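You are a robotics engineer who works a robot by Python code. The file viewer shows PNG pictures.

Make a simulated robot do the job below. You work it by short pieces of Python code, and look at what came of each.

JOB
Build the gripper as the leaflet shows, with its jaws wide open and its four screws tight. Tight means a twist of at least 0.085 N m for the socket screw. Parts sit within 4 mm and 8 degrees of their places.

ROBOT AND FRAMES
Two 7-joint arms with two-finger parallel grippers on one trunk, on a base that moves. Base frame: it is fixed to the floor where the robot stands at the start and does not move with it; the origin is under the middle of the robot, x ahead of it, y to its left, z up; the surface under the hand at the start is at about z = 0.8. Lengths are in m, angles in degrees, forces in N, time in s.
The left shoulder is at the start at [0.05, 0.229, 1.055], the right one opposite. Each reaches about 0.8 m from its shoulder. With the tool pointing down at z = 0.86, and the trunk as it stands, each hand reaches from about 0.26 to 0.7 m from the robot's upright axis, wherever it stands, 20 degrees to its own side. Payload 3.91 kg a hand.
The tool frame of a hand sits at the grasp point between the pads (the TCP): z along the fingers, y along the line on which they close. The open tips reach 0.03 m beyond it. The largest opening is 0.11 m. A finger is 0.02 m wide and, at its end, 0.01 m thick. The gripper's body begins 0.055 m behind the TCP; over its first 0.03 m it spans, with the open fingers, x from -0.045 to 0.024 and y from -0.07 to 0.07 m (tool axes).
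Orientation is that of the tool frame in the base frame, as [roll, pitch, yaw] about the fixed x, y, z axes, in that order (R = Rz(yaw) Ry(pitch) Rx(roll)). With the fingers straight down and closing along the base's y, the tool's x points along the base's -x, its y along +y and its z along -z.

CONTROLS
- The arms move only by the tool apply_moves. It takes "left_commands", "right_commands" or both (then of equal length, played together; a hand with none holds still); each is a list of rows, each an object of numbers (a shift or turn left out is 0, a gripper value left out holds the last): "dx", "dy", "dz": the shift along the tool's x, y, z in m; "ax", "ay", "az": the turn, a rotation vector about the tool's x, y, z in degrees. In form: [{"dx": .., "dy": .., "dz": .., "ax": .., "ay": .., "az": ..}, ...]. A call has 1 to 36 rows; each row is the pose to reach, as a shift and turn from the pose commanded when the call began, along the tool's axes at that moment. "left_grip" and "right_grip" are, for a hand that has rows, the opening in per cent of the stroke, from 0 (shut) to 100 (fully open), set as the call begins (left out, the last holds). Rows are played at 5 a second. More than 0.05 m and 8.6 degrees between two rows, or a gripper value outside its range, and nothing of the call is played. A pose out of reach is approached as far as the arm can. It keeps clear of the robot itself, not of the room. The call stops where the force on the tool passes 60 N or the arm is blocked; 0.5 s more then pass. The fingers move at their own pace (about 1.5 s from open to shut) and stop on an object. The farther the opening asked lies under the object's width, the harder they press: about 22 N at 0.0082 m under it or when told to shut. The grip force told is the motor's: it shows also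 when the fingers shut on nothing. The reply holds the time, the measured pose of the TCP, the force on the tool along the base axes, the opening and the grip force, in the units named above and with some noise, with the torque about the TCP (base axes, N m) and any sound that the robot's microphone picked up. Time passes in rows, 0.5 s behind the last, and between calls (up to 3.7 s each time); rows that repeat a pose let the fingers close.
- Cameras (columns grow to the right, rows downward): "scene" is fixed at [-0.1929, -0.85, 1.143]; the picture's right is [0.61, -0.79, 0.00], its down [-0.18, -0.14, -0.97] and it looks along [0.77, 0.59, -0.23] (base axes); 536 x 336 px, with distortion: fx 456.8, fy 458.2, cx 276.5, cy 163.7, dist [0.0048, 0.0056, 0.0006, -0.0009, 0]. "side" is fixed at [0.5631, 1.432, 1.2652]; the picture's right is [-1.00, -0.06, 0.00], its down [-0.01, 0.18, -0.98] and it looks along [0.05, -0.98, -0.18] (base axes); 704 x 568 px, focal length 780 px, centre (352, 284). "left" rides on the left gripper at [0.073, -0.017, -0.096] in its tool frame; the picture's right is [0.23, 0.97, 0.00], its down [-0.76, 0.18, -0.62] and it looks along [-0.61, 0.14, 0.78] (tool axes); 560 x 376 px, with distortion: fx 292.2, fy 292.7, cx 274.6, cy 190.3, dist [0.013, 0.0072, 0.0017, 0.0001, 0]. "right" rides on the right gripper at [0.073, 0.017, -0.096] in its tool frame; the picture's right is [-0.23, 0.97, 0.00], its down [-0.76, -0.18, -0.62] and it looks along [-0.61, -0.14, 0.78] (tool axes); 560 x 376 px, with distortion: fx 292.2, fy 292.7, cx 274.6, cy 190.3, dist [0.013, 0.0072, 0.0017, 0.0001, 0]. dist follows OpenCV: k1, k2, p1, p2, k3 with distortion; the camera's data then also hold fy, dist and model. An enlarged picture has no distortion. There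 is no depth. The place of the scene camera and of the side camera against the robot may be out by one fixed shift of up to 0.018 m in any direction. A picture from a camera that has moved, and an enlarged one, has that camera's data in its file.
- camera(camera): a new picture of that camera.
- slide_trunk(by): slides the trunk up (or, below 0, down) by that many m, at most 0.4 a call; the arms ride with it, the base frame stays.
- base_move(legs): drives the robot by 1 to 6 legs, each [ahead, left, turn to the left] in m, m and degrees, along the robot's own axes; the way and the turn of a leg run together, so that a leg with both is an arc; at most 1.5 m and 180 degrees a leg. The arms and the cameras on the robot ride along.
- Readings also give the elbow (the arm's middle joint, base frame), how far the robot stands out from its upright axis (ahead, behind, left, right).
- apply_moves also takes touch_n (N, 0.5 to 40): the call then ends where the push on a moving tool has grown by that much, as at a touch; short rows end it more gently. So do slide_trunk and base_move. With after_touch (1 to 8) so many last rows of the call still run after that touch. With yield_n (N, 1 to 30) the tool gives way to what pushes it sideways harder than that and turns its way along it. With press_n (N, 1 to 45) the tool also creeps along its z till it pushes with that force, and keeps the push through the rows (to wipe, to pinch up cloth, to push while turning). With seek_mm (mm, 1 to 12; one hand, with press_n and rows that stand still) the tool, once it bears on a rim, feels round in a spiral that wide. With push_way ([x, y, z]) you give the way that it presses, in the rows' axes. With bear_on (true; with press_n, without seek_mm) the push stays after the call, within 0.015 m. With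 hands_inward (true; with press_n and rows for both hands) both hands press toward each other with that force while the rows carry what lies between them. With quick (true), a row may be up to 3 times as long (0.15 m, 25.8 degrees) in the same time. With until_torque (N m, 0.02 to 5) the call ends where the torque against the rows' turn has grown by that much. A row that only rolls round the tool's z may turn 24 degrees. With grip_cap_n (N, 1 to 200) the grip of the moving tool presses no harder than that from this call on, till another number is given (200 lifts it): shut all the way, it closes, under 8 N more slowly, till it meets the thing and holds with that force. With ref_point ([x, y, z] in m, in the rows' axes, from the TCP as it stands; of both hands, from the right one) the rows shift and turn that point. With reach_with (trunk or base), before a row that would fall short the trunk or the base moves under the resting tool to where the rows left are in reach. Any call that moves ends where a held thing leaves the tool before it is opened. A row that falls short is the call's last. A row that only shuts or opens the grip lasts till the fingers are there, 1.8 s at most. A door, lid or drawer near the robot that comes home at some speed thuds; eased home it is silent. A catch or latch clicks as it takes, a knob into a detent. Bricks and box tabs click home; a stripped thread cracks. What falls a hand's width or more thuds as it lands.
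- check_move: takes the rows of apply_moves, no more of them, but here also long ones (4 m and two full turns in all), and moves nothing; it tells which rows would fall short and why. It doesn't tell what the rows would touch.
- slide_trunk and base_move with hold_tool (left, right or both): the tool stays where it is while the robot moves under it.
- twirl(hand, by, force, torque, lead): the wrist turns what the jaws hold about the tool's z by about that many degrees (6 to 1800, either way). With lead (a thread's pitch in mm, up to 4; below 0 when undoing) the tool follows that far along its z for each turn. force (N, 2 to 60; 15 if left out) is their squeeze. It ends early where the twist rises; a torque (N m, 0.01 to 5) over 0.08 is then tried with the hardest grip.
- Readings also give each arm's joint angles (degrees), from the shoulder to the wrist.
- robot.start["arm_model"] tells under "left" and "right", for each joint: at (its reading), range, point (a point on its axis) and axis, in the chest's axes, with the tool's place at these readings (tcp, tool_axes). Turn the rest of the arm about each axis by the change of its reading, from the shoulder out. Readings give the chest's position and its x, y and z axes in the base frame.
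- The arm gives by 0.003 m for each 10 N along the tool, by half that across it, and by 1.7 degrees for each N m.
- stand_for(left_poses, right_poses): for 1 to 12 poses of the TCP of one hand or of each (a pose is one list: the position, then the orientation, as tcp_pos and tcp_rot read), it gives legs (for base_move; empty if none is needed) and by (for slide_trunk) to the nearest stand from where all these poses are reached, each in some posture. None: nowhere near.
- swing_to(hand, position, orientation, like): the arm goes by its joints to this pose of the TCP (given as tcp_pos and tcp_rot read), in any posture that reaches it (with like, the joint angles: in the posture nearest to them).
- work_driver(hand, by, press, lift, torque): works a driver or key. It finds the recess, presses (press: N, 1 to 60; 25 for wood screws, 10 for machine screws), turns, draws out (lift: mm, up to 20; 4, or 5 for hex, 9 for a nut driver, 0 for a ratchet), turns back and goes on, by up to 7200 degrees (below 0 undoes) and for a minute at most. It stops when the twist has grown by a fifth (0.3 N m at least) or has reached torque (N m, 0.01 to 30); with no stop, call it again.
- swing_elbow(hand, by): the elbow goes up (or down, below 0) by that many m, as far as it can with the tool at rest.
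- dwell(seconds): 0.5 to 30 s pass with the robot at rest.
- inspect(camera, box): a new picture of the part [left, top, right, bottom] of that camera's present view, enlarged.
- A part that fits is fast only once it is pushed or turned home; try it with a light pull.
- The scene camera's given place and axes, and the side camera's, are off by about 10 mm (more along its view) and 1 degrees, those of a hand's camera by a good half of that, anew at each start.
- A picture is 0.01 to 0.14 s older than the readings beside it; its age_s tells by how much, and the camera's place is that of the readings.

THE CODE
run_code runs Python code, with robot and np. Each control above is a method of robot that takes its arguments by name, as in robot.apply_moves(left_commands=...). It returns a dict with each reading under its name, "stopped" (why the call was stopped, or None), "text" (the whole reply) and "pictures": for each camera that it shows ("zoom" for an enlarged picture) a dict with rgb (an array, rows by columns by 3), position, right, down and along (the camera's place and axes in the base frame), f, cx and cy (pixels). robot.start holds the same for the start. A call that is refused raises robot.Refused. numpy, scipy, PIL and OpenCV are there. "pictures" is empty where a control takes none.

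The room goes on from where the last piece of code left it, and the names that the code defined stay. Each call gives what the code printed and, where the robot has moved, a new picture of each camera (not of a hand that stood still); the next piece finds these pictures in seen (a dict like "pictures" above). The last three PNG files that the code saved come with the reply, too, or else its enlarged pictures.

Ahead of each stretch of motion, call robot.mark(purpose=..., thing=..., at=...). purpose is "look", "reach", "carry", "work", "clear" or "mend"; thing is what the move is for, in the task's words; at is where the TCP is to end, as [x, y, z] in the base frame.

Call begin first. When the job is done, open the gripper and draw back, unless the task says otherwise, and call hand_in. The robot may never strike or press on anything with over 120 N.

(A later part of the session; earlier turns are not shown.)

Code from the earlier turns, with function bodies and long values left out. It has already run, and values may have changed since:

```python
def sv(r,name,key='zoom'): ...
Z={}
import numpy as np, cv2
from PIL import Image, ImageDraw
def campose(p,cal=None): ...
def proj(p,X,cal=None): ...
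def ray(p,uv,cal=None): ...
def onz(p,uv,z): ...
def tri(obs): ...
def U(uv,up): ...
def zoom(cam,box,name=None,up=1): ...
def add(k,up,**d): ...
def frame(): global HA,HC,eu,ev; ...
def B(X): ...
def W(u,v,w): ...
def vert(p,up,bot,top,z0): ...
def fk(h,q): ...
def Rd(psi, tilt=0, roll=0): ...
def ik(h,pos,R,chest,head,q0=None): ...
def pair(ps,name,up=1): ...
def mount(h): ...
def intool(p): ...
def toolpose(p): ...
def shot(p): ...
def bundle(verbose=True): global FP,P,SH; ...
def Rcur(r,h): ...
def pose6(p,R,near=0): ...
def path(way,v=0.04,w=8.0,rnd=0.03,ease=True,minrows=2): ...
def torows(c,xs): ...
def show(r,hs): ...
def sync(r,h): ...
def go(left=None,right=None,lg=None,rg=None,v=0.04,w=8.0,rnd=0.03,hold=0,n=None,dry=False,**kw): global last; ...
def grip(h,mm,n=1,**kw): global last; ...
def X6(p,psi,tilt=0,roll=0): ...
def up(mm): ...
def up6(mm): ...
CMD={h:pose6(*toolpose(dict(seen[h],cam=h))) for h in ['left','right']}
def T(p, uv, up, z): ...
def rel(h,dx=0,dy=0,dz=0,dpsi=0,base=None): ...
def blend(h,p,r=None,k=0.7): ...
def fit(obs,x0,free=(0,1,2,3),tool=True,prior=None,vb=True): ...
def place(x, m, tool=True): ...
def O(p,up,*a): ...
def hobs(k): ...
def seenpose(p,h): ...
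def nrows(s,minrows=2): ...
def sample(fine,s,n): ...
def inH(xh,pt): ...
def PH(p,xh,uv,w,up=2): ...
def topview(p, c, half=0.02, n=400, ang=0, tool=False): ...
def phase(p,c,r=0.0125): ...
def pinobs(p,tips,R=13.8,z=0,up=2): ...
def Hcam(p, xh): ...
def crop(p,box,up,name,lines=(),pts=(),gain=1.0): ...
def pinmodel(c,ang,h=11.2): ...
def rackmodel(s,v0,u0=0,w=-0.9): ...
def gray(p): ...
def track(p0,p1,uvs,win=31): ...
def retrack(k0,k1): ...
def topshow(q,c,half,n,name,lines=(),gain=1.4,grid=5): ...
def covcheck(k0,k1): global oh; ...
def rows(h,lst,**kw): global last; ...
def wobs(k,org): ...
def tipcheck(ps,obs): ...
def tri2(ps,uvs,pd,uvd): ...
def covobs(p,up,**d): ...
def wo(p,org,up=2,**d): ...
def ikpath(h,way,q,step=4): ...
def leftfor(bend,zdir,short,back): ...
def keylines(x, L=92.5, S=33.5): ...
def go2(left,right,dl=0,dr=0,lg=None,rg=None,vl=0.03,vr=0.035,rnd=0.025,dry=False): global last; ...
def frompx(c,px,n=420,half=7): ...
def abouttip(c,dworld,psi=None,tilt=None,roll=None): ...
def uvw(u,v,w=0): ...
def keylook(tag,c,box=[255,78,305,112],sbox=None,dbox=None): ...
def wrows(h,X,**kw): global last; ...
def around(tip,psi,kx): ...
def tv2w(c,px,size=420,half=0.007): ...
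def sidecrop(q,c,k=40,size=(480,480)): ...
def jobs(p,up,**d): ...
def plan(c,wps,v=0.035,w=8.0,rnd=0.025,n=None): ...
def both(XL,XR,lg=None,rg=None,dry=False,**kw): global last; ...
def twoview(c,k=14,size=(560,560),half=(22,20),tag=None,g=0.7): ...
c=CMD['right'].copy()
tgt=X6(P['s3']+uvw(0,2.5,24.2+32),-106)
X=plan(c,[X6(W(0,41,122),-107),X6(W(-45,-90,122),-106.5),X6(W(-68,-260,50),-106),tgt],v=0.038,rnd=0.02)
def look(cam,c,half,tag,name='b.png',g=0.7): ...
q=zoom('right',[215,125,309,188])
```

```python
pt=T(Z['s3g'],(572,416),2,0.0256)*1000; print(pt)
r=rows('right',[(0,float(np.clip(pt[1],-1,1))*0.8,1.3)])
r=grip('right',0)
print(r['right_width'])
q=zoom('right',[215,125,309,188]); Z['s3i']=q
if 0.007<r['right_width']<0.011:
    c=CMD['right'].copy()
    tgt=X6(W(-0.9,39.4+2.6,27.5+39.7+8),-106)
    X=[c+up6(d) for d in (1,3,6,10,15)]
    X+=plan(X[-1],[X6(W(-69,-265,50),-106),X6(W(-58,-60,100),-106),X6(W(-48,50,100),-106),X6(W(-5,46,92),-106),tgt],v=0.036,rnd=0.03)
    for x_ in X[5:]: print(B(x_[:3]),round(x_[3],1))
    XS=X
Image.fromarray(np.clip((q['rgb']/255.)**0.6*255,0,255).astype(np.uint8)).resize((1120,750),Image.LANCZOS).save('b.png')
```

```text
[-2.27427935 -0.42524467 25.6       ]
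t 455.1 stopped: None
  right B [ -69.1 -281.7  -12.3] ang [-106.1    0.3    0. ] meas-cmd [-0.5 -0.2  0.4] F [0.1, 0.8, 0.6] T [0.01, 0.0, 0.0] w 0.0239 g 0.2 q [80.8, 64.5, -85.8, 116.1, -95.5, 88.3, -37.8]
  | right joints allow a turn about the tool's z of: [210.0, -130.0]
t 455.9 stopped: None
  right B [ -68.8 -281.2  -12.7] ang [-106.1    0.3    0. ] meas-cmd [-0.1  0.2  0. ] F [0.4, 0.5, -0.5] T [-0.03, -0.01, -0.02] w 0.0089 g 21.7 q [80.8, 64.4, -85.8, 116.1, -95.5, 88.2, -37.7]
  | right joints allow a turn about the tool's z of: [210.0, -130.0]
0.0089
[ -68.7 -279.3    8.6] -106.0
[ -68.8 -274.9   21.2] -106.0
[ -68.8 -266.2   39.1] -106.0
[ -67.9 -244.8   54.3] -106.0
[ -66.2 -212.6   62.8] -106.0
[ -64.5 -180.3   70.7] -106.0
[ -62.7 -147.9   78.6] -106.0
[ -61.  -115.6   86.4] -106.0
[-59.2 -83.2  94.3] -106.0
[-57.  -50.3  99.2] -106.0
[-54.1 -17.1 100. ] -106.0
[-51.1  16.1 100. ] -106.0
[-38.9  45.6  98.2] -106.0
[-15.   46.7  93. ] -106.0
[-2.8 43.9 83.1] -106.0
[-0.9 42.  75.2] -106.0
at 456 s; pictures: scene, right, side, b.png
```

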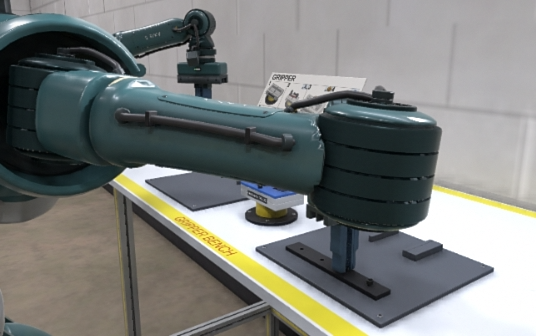

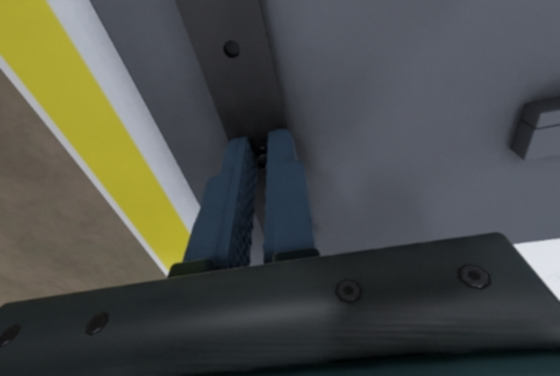

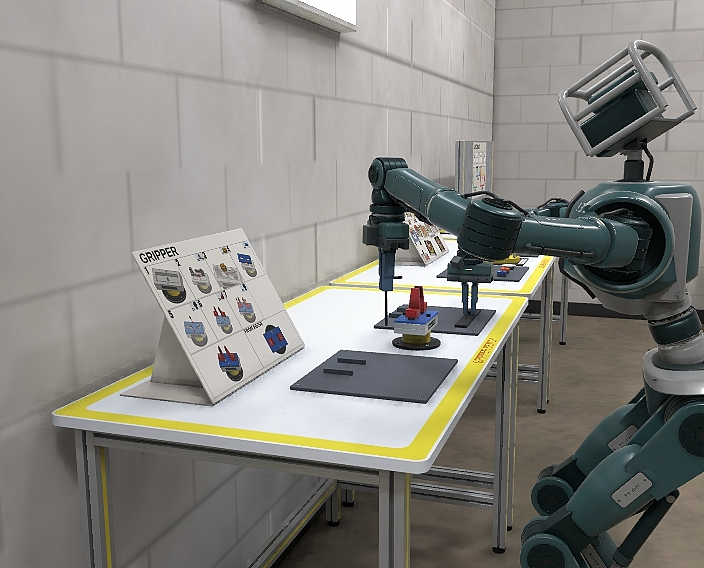

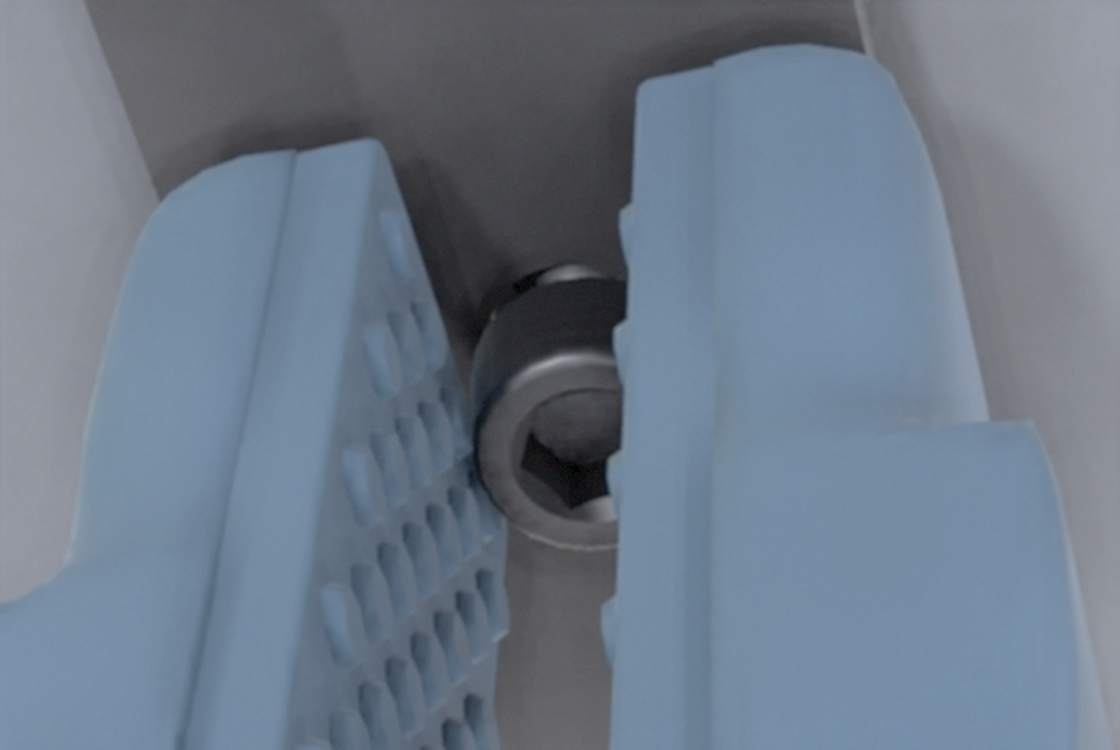

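```python
robot.mark(purpose='carry',thing='first jaw screw into its jaw',at=W(-0.9,42,62).tolist())
r=wrows('right',XS+[XS[-1]])
q=zoom('right',[215,110,309,173]); Z['s3c']=q
Image.fromarray(np.clip((q['rgb']/255.)**0.6*255,0,255).astype(np.uint8)).resize((1120,750),Image.LANCZOS).save('b.png')
twoview(W(-0.4,40,32),k=14,tag='s3c')
```

```text
t 460.5 stopped: None
  right B [-0.1 42.  73.3] ang [-106.1    0.3    0. ] meas-cmd [ 0.8 -0.2 -1.9] F [0.0, -0.2, -0.7] T [0.0, -0.01, -0.01] w 0.0089 g 21.9 q [91.8, 4.3, -83.8, 75.7, -90.0, 96.8, -17.8]
  | right joints allow a turn about the tool's z of: [190.0, -150.0]
at 461 s; pictures: scene, right, side, b.png, a.png
```

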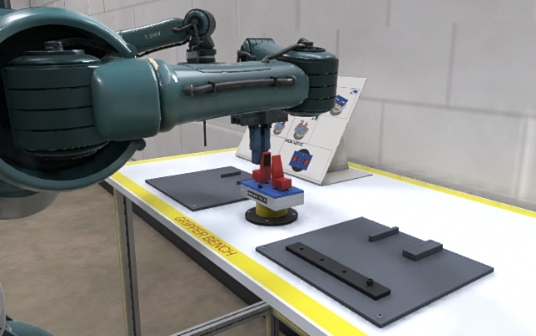

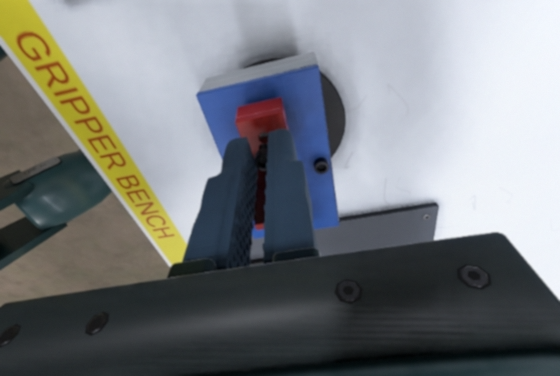

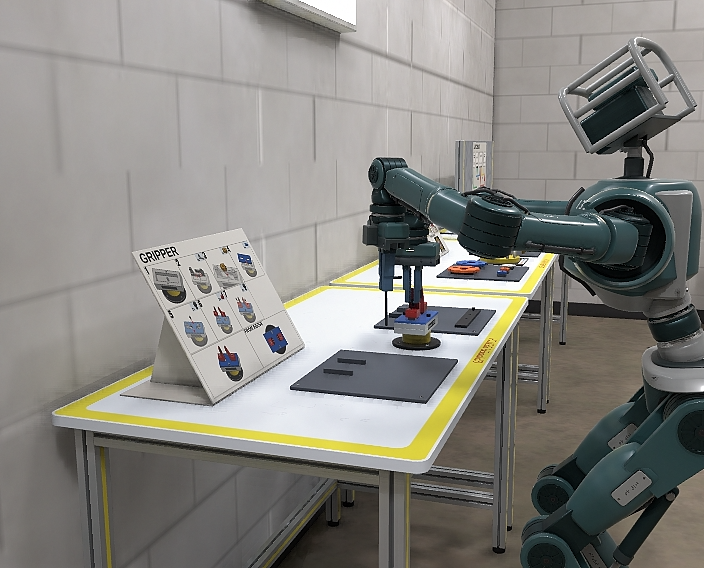

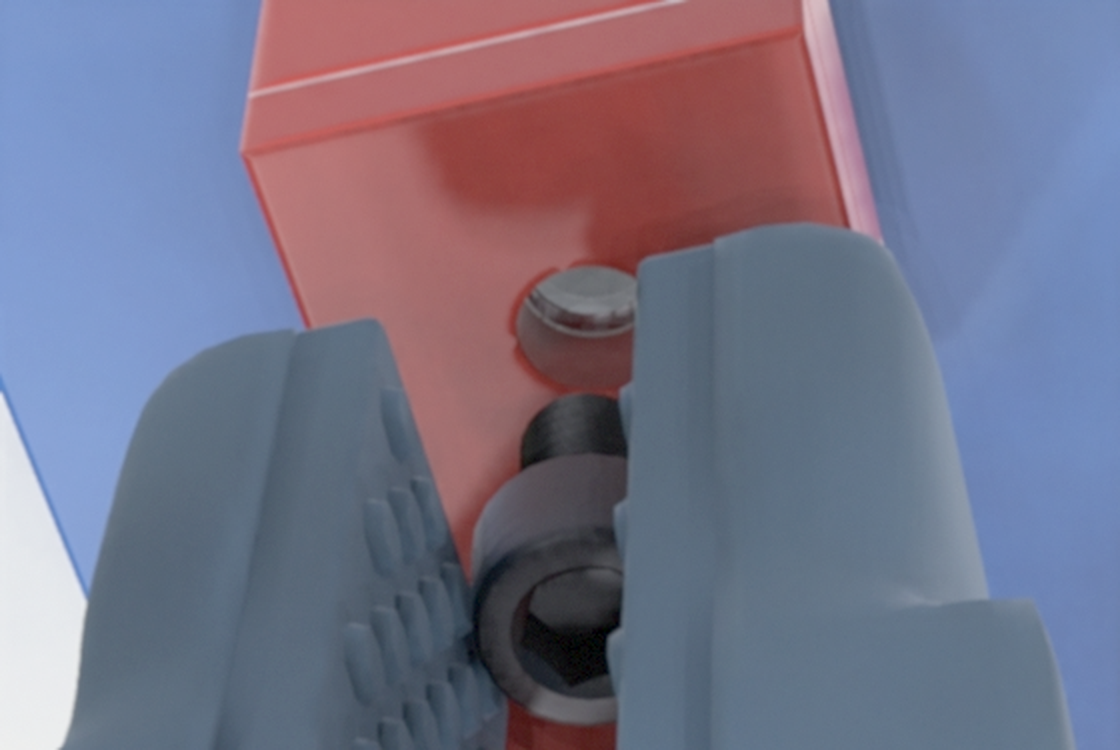

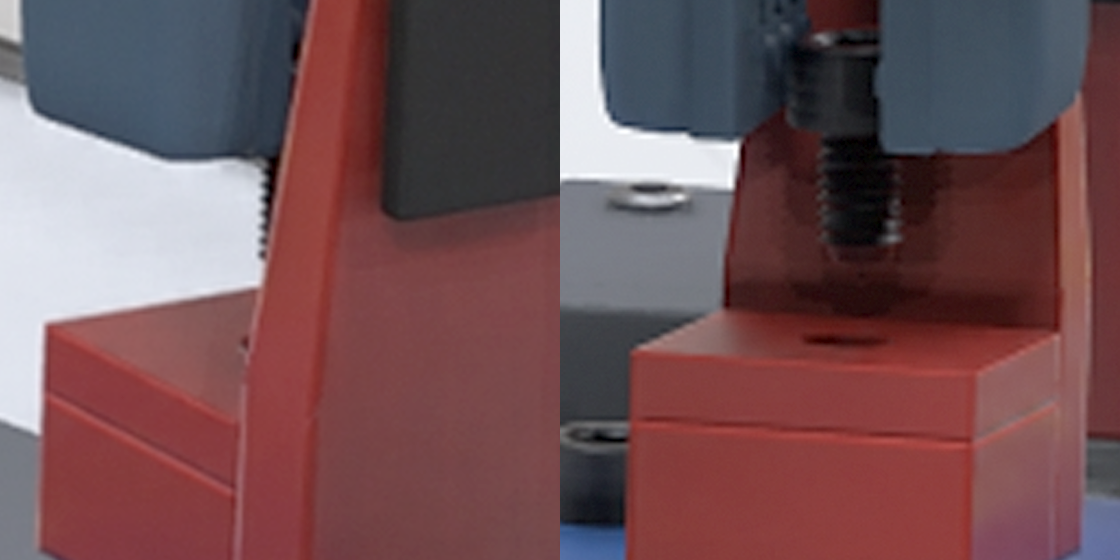

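```python
q=Z['s3c']
print('tip near edge',(T(q,(580,393),2,0.0402)*1000).round(2),'left',(T(q,(521,450),2,0.0402)*1000).round(2),'head',(T(q,(590,628),2,0.0248)*1000).round(2))
for z in (0.046,0.047): print('hole',(T(q,(588,326),2,z)*1000).round(2))
r=rows('right',[(1.4,0.2,0.8),(2.6,0.4,2.6),(2.8,0.4,4.0)])
q=zoom('right',[215,110,309,173]); Z['s3d']=q
Image.fromarray(np.clip((q['rgb']/255.)**0.6*255,0,255).astype(np.uint8)).resize((1120,750),Image.LANCZOS).save('b.png')
twoview(W(-0.4,40,32),k=14,tag='s3d')
```

```text
tip near edge [-1.29 -0.33 40.2 ] left [-3.5  -3.62 40.2 ] head [-3.53  0.04 24.8 ]
hole [-1.21 -0.14 46.  ]
hole [-1.74 -0.3  47.  ]
t 461.4 stopped: None
  right B [-0.  44.4 70.6] ang [-106.     0.4    0. ] meas-cmd [ 0.3 -0.5 -0.6] F [-0.6, -0.6, -0.2] T [0.0, 0.02, 0.01] w 0.0089 g 22.8 q [91.5, 3.5, -84.0, 74.9, -90.2, 96.5, -17.9]
  | right joints allow a turn about the tool's z of: [190.0, -150.0]
at 461 s; pictures: scene, right, side, b.png, a.png
```

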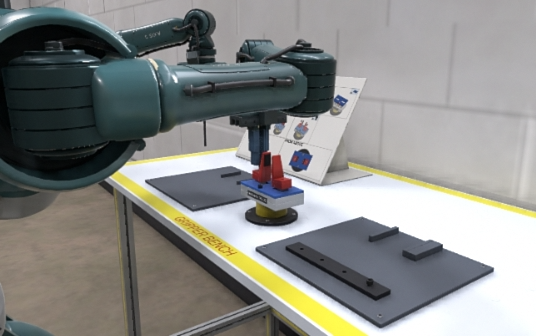

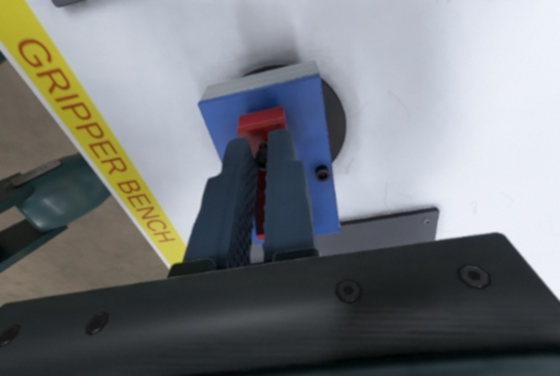

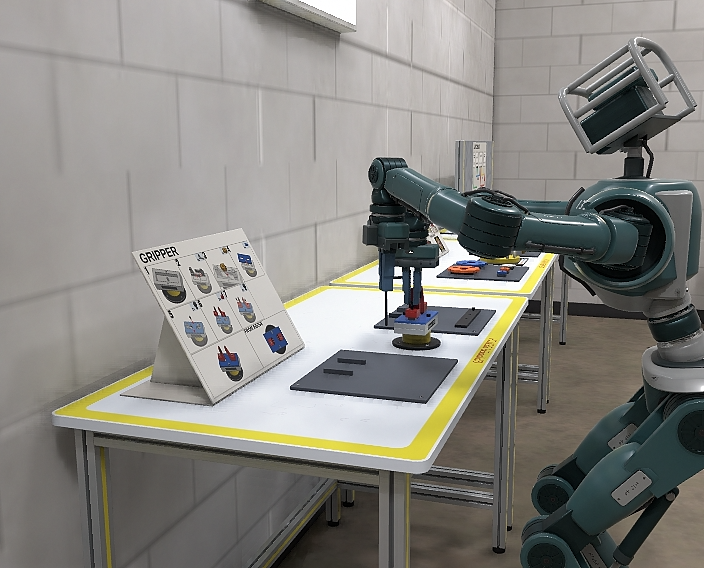

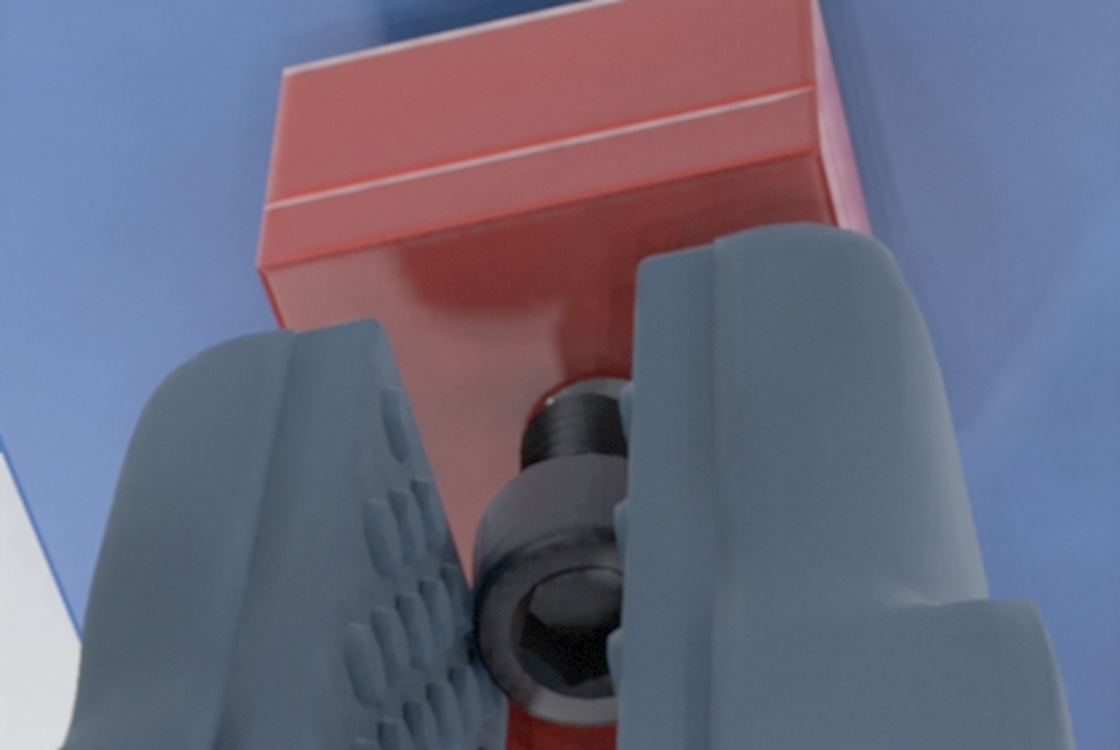

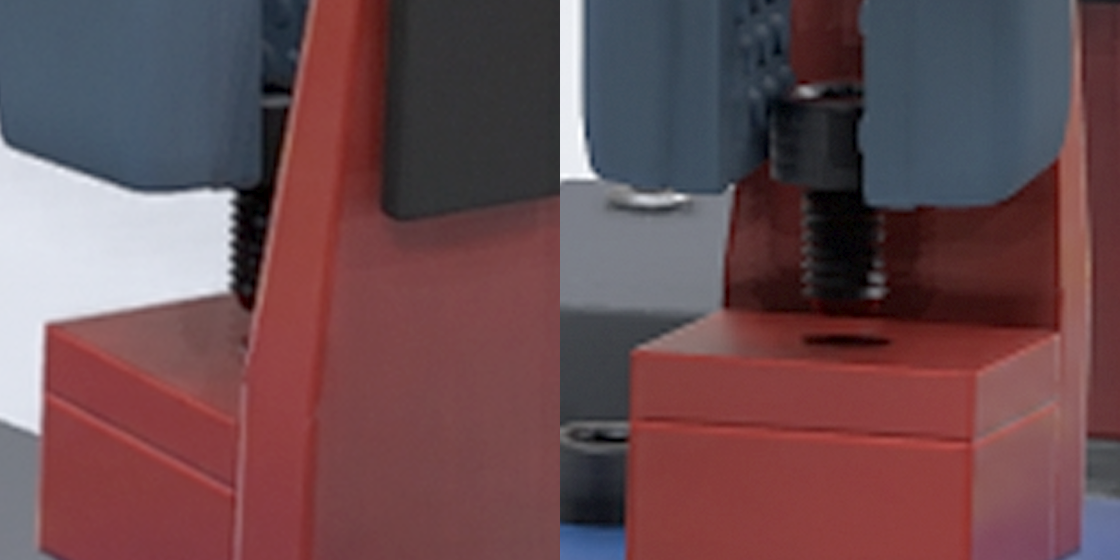

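```python
r=rows('right',[(-0.2,0.3,1),(-0.3,0.4,2.5),(-0.3,0.4,4.2),(-0.2,0.4,6),(-0.1,0.4,8),(0,0.4,10),(0,0.4,12)],touch_n=2.5)
q=zoom('right',[215,110,309,173]); Z['s3e']=q
Image.fromarray(np.clip((q['rgb']/255.)**0.6*255,0,255).astype(np.uint8)).resize((1120,750),Image.LANCZOS).save('b.png')
twoview(W(-0.4,40,32),k=14,tag='s3e')
```

```text
t 463.3 stopped: stopped in row 7 (right hand): the force on the tool changed by as much as was asked; the commanded pose now lies on the row's line, as far along as the tool got
  right B [-0.7 44.8 61.1] ang [-1.061e+02  3.000e-01  1.000e-01] meas-cmd [-0.6  0.2  1.9] F [-1.0, -0.6, 0.8] T [-0.02, -0.06, 0.03] w 0.0089 g 22.7 q [90.7, 3.7, -84.6, 75.2, -90.8, 95.7, -17.9]
  | right joints allow a turn about the tool's z of: [190.0, -150.0] / stopped in row 7 (right hand): the force on the tool changed by as much as was asked; the commanded pose now lies on the row's line, as far along as the tool got
at 463 s; pictures: scene, right, side, b.png, a.png
```

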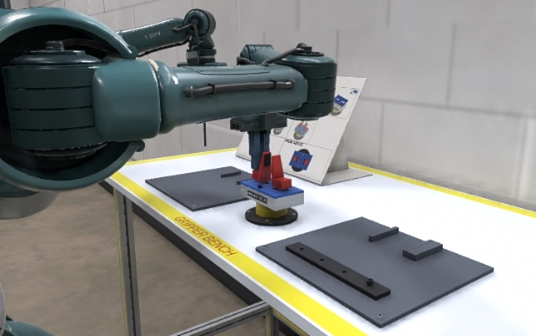

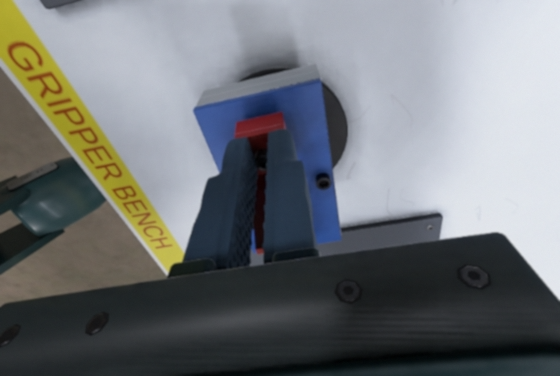

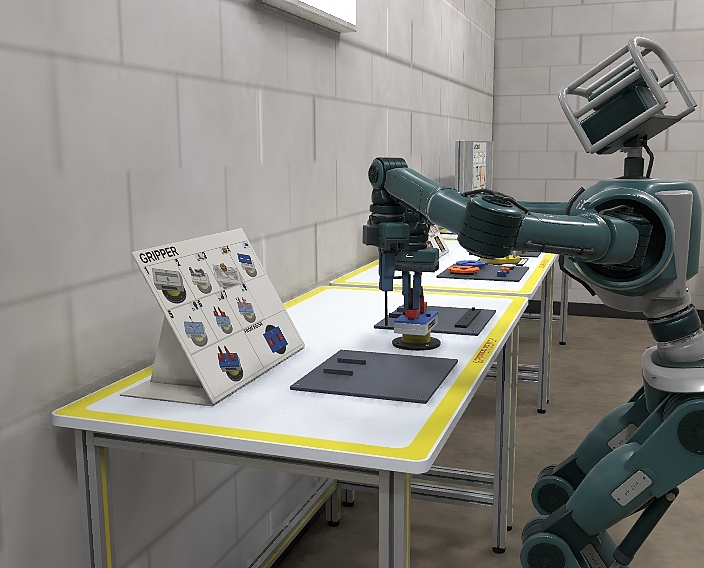

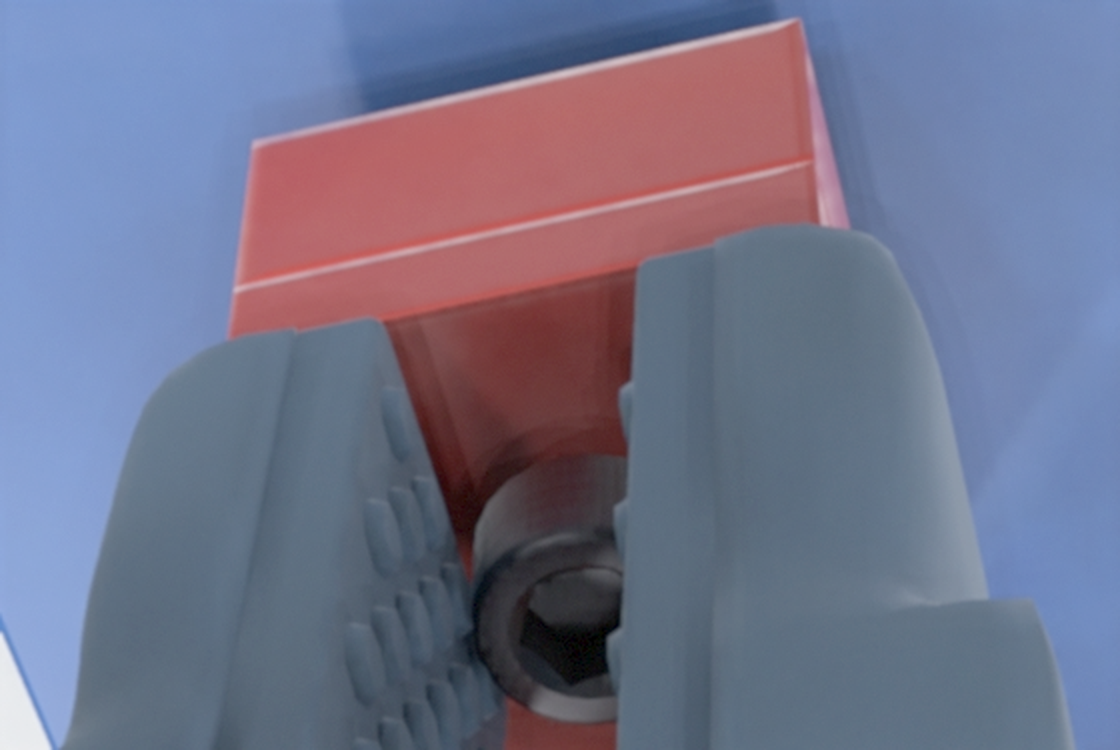

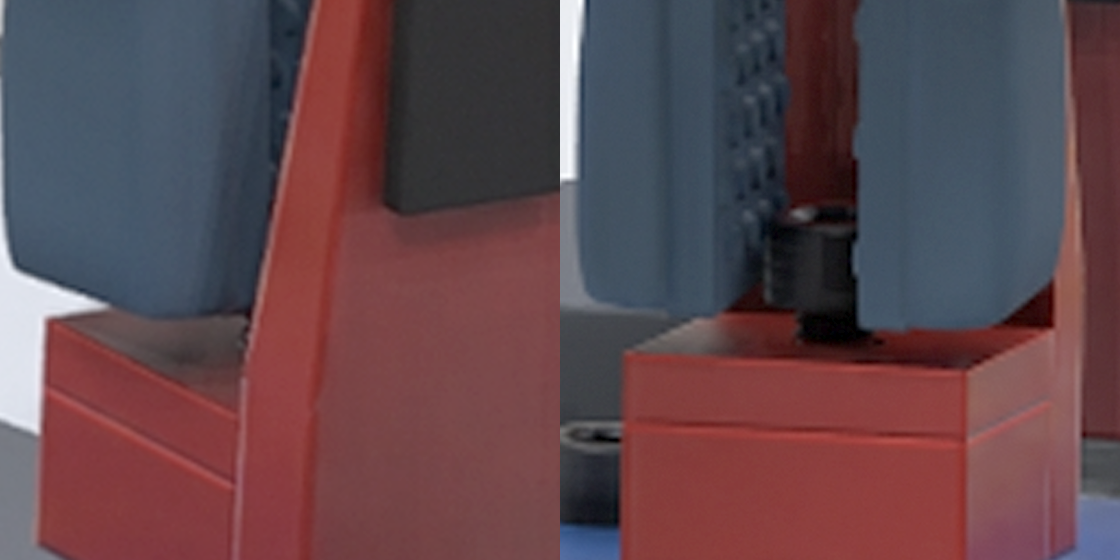

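```python
robot.mark(purpose='clear',thing='first jaw screw',at=W(0,46,115).tolist())
r=grip('right',24)
c=CMD['right'].copy()
tgt=X6(P['s4']+uvw(0.8,-2.8,24.2+16),-106)
robot.mark(purpose='reach',thing='second jaw screw',at=(P['s4']+uvw(0,-2.8,24.2)).tolist())
X=plan(c,[X6(W(-0.7,46,122),-106),X6(W(-45,-90,122),-106),X6(W(-68,-315,45),-106),tgt],v=0.038,rnd=0.02)
r=wrows('right',X)
q=zoom('right',[215,110,309,173]); Z['s4h']=q
Image.fromarray(np.clip((q['rgb']/255.)**0.6*255,0,255).astype(np.uint8)).resize((1120,750),Image.LANCZOS).save('b.png')
twoview(W(-0.4,40,32),k=14,tag='s3r')
print(B(toolpose(q)[0]))
```

```text
t 463.8 stopped: None
  right B [-0.8 44.8 61.1] ang [-1.061e+02  3.000e-01  1.000e-01] meas-cmd [-0.1  0.   0. ] F [-0.3, 0.0, 1.1] T [-0.01, 0.0, 0.02] w 0.024 g 0.0 q [90.7, 3.7, -84.6, 75.2, -90.8, 95.7, -17.9]
  | right joints allow a turn about the tool's z of: [190.0, -150.0]
t 467.8 stopped: None
  right B [ -70.4 -336.2    1.9] ang [-1.06e+02 -1.00e-01 -2.00e-01] meas-cmd [-0.7  0.6  0. ] F [0.2, -0.2, 0.9] T [0.01, 0.03, 0.02] w 0.024 g 0.0 q [84.0, 72.0, -87.1, 113.6, -92.6, 88.3, -47.8]
  | right joints allow a turn about the tool's z of: [220.0, -120.0]
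[ -71.  -336.4    1.1]
at 468 s; pictures: scene, right, side, b.png, a.png
```

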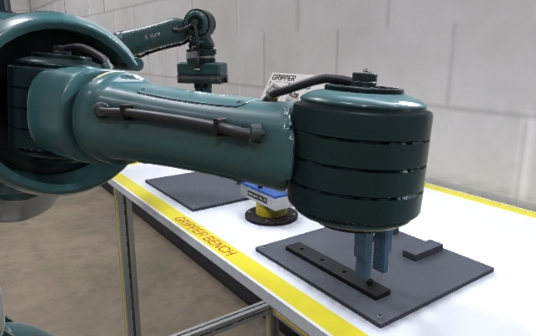

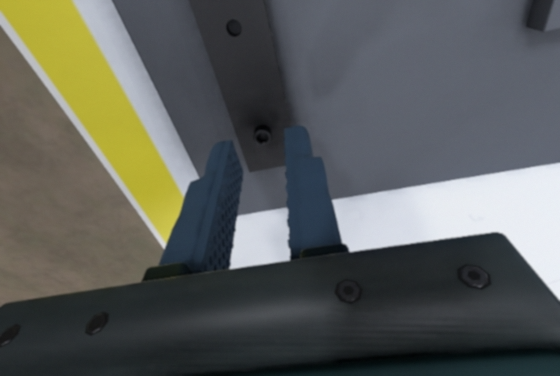

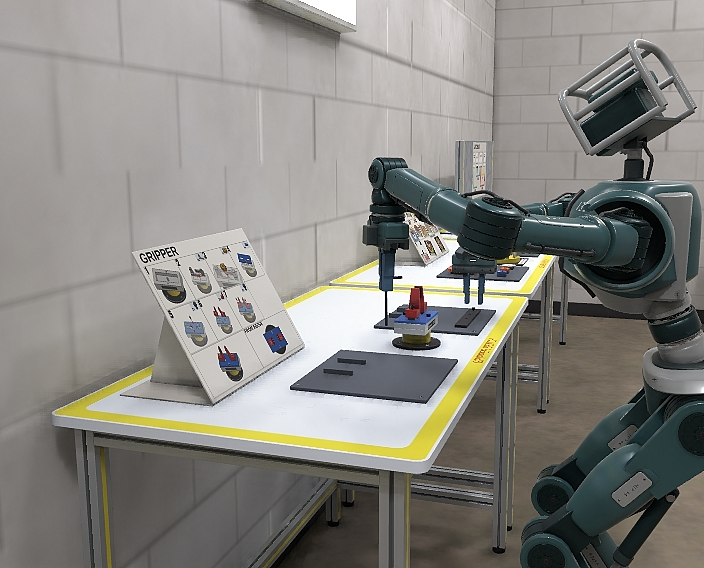

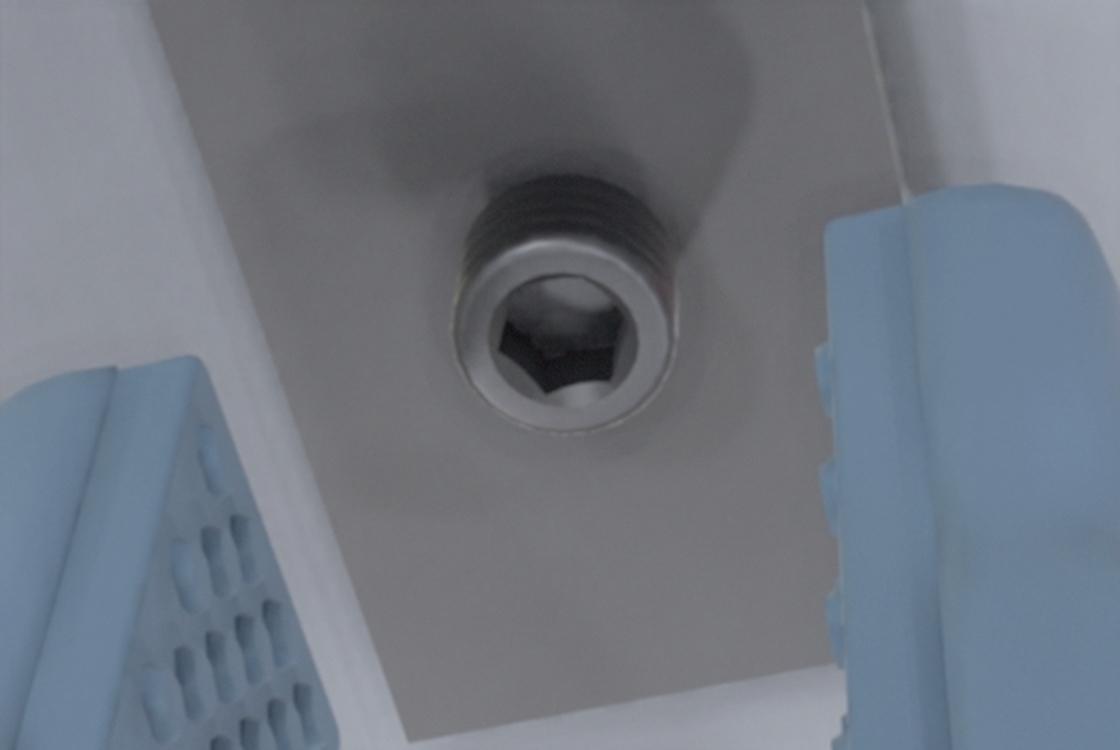

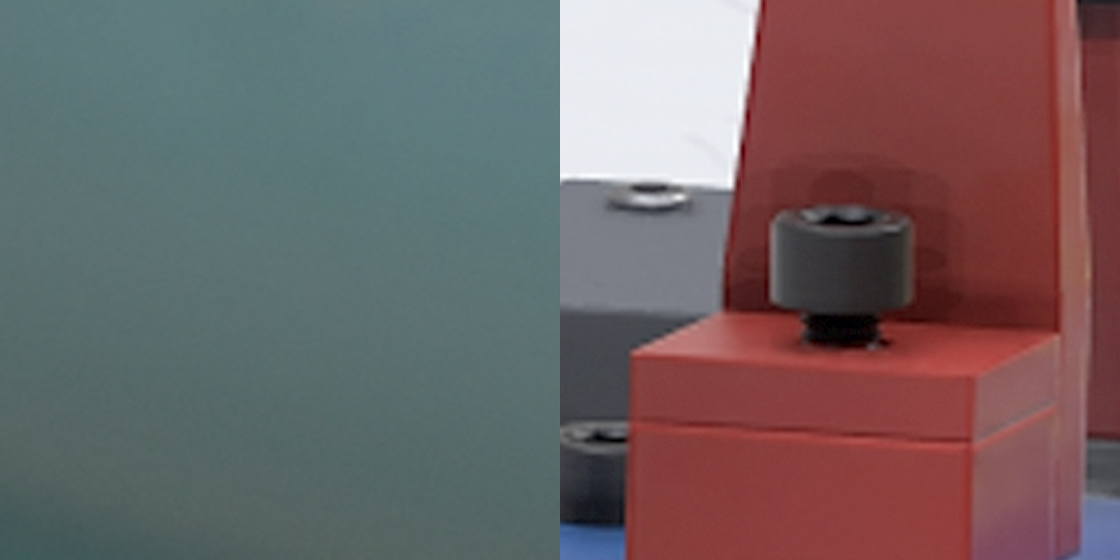

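```python
q=Z['s4h']; pt=T(q,(565,336),2,0.0398)*1000; print(pt, np.linalg.norm(T(q,(452,336),2,0.0398)-T(q,(679,336),2,0.0398))*1000)
dx=float(pt[0]-3.0); dy=float(pt[1])
r=rows('right',[(dx*.5,dy*.5,5),(dx,dy,11),(dx,dy,14.5),(dx,dy,15.6)])
q=zoom('right',[215,110,309,173]); Z['s4g']=q
Image.fromarray(np.clip((q['rgb']/255.)**0.6*255,0,255).astype(np.uint8)).resize((1120,750),Image.LANCZOS).save('b.png')
twoview(P['s4'],k=14,tag='s4g')
```

```text
[ 1.80647662 -0.19251987 39.8       ] 9.85247627519049
t 469.0 stopped: None
  right B [ -71.4 -336.4  -15.7] ang [-1.06e+02 -1.00e-01 -2.00e-01] meas-cmd [-1.2  1.8 -2. ] F [-0.2, 0.9, -0.8] T [0.02, 0.02, -0.01] w 0.024 g 0.0 q [82.0, 72.1, -88.0, 113.5, -94.2, 85.9, -47.8]
  | right joints allow a turn about the tool's z of: [220.0, -120.0]
at 469 s; pictures: scene, right, side, b.png, a.png
```

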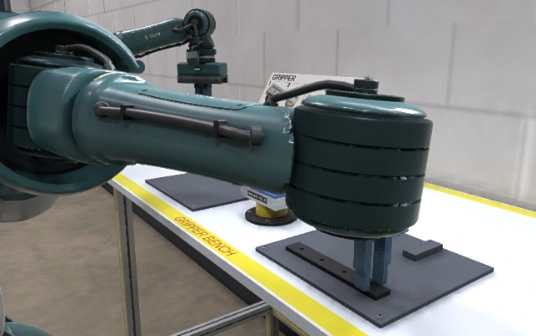

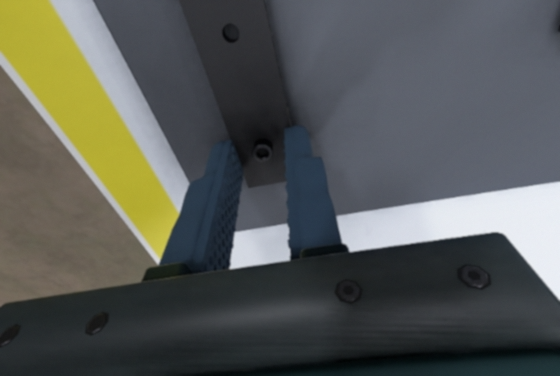

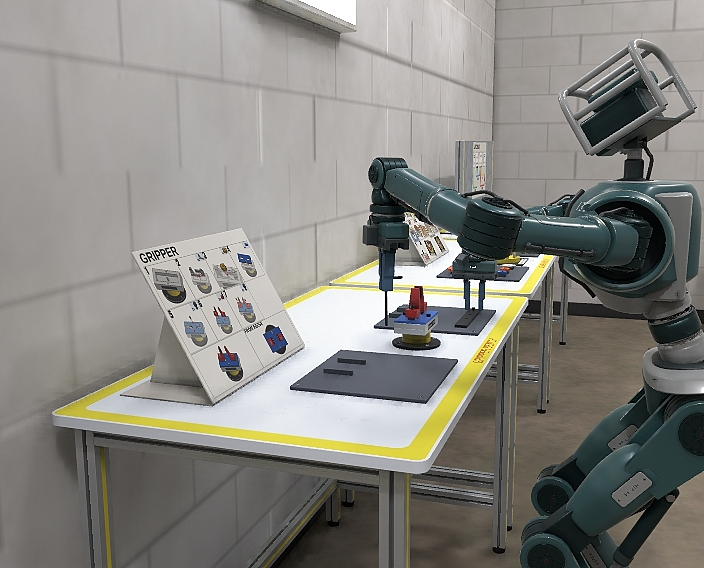

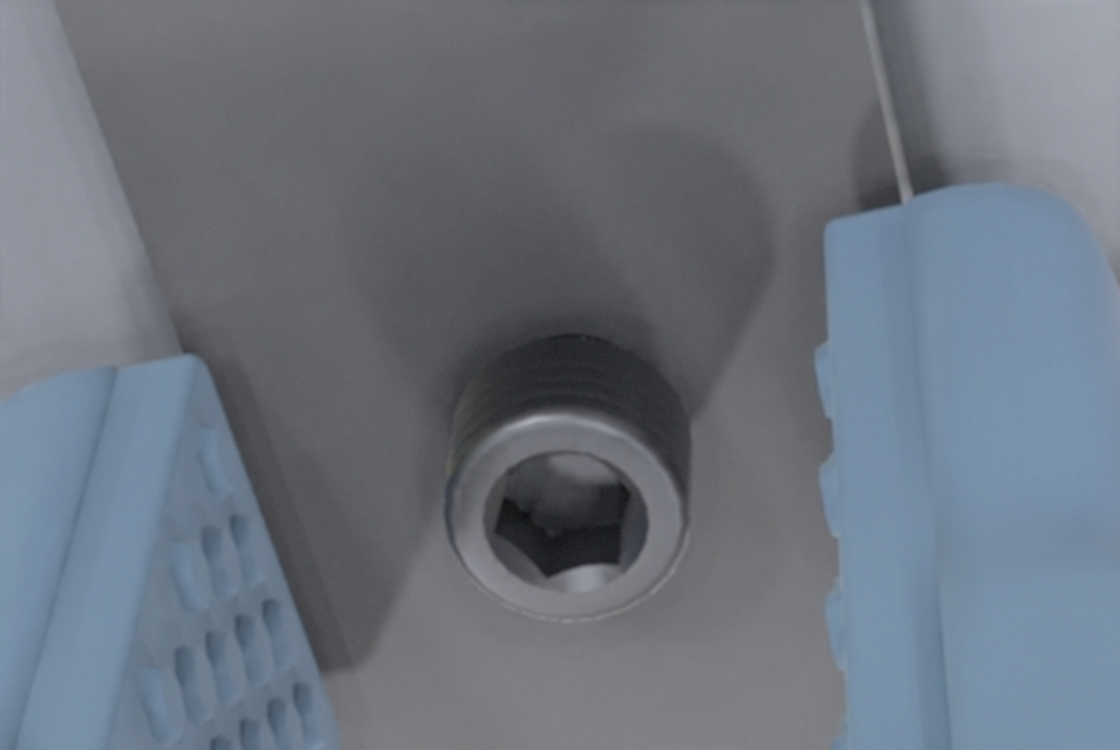

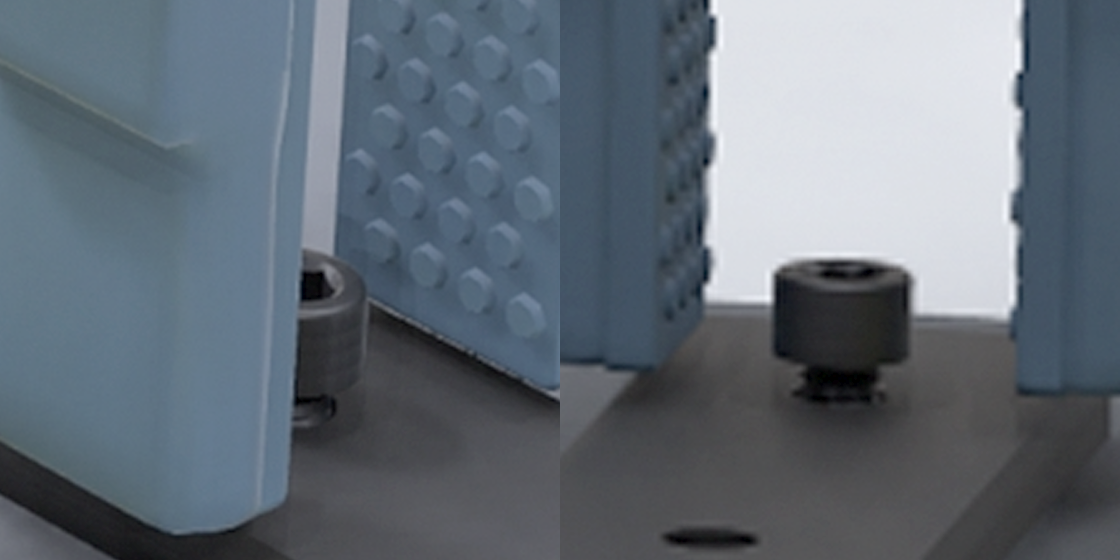

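```python
print(T(Z['s4g'],(567,520),2,0.023)*1000)
r=grip('right',0)
if 0.007<r['right_width']<0.011:
    c=CMD['right'].copy()
    tgt=X6(W(-0.9,-60,82),-106)
    X=[c+up6(d) for d in (1,3,6,10,15)]
    X+=plan(X[-1],[X6(W(-68,-315,45),-106),X6(W(-8,-100,84),-106),tgt],v=0.036,rnd=0.03)
    robot.mark(purpose='carry',thing='second jaw screw into its jaw',at=W(-0.9,-41,60).tolist())
    r=wrows('right',X+[X[-1]])
    q=zoom('right',[195,70,329,173]); Z['s4c']=q
    Image.fromarray(np.clip((q['rgb']/255.)**0.6*255,0,255).astype(np.uint8)).resize((1120,750),Image.LANCZOS).save('b.png')
    twoview(W(-0.4,-39,32),k=14,tag='s4c')
```

```text
[ 2.76405697  0.77082496 23.        ]
t 469.8 stopped: None
  right B [ -71.5 -336.3  -15.7] ang [-1.06e+02 -1.00e-01 -2.00e-01] meas-cmd [-1.2  1.9 -2. ] F [0.6, 0.3, 0.1] T [-0.01, -0.04, 0.02] w 0.0092 g 22.3 q [82.0, 72.1, -88.0, 113.5, -94.2, 85.9, -47.8]
  | right joints allow a turn about the tool's z of: [220.0, -120.0]
t 474.0 stopped: None
  right B [ -1.8 -60.6  82.1] ang [-1.06e+02 -1.00e-01 -1.00e-01] meas-cmd [-1.1 -0.3  0.1] F [0.3, -0.1, 0.0] T [0.0, 0.02, -0.02] w 0.0091 g 22.5 q [91.0, 22.0, -82.3, 90.3, -88.8, 98.0, -20.8]
  | right joints allow a turn about the tool's z of: [190.0, -150.0]
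at 474 s; pictures: scene, right, side, b.png, a.png
```

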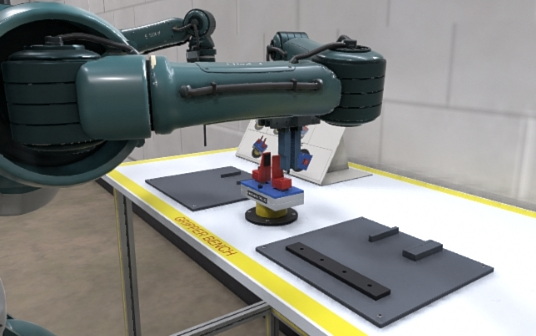

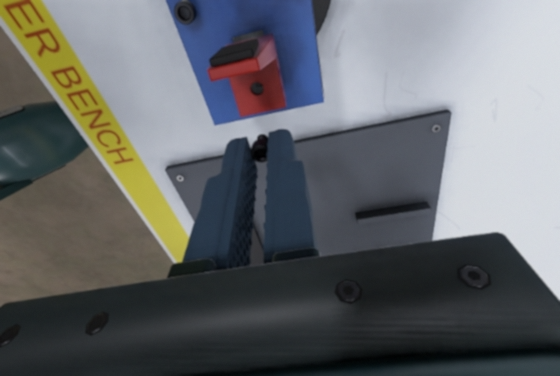

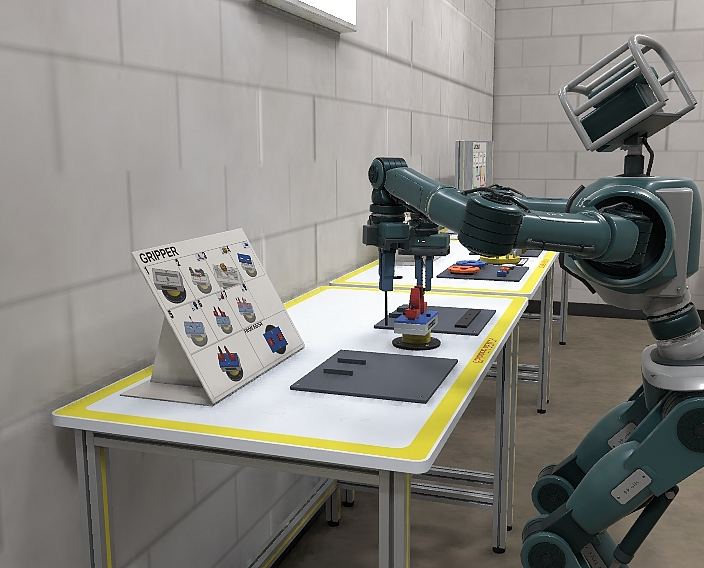

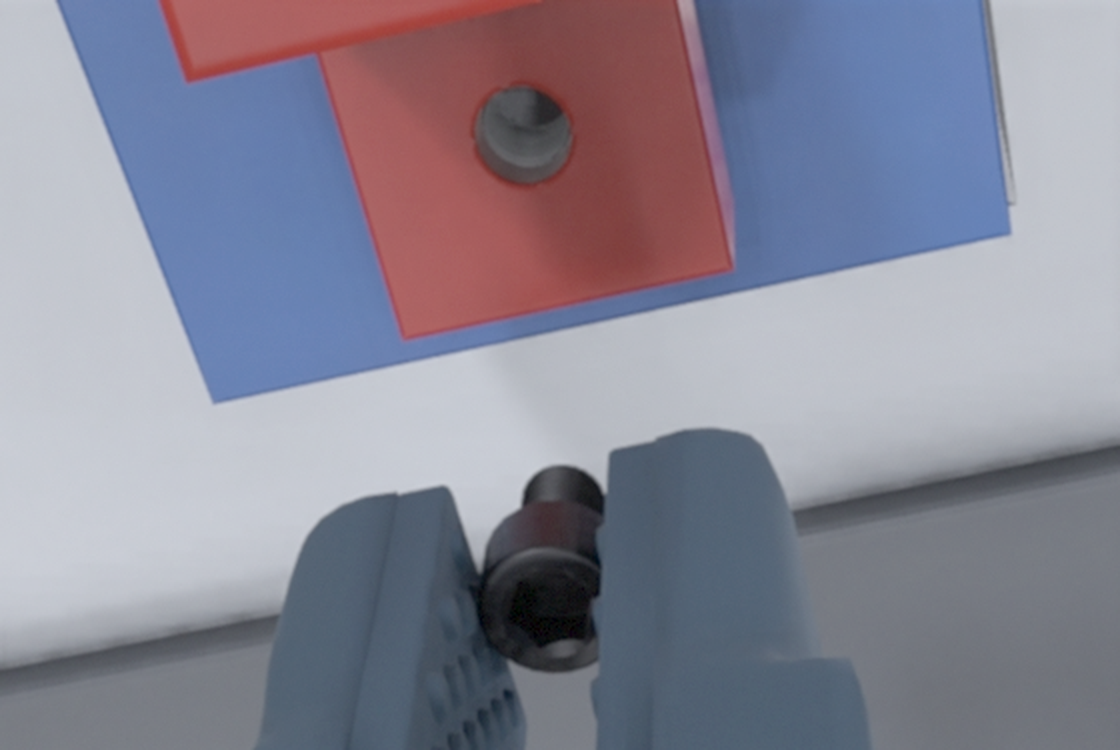

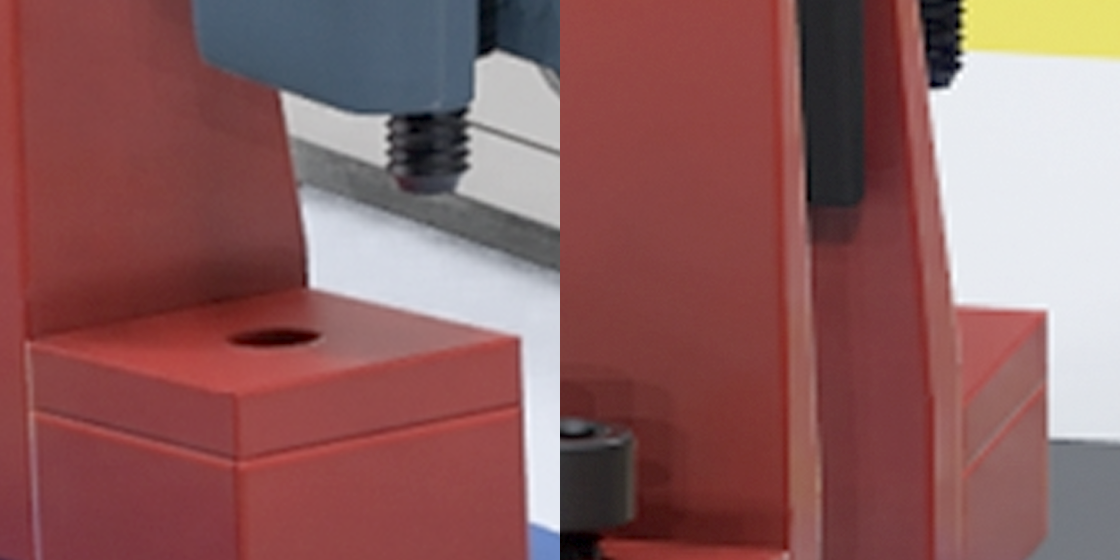

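```python
q=Z['s4c']
xc=fit(covobs(q,2,mm=(215,404),pm=(1012,235)),[60,0,82,90])
print('pose',B(toolpose(q)[0]))
for w in (27.0,27.5): print('hole',PH(q,xc,(524,134),w),(T(q,(524,134),2,(xc[2]-w)/1000)*1000).round(2))
print('corners',PH(q,xc,(403,340),28.1),PH(q,xc,(735,269),28.1))
print('tip near edge',(T(q,(563,465),2,0.0378)*1000).round(2),'tip centre',(T(q,(563,498),2,0.0378)*1000).round(2),'head',(T(q,(553,610),2,0.023)*1000).round(2))
```

```text
fit [60.03  1.32 80.72 89.67  0.    0.  ] res [0. 0.]
pose [ -1.6 -59.9  79.5]
hole [  0.77 -37.42  27.  ] [22.61  1.88 53.72]
hole [  0.84 -37.25  27.5 ] [22.77  1.95 53.22]
corners [-11.7  -49.82  28.1 ] [ 13.23 -49.82  28.1 ]
tip near edge [ 5.27  0.77 37.8 ] tip centre [ 2.79  0.12 37.8 ] head [ 2.92  0.05 23.  ]
at 474 s; pictures: none, as the robot has not moved
```

```python
H2=np.array([0.8,-37.35,27.25]); ST=np.array([2.5,0.1,38.7])
t=rel('right',19.6,1.6,11.5)
X=plan(CMD['right'],[rel('right',17.5,1.5,3),t],v=0.007,rnd=0.006)
r=wrows('right',X+[t])
q=zoom('right',[130,30,400,211]); Z['s4d']=q
Image.fromarray(np.clip((q['rgb']/255.)**0.7*255,0,255).astype(np.uint8)).resize((1120,750),Image.LANCZOS).save('b.png')
twoview(W(-0.4,-39,32),k=14,tag='s4d')
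```

```text
t 475.9 stopped: None
  right B [ -0.4 -41.   70.7] ang [-1.06e+02 -1.00e-01 -1.00e-01] meas-cmd [-1.2 -0.3  0.2] F [0.8, 0.4, -0.2] T [0.01, -0.03, 0.02] w 0.0091 g 21.5 q [90.1, 18.8, -83.1, 87.9, -89.9, 96.9, -20.2]
  | right joints allow a turn about the tool's z of: [190.0, -150.0]
at 476 s; pictures: scene, right, side, b.png, a.png
```

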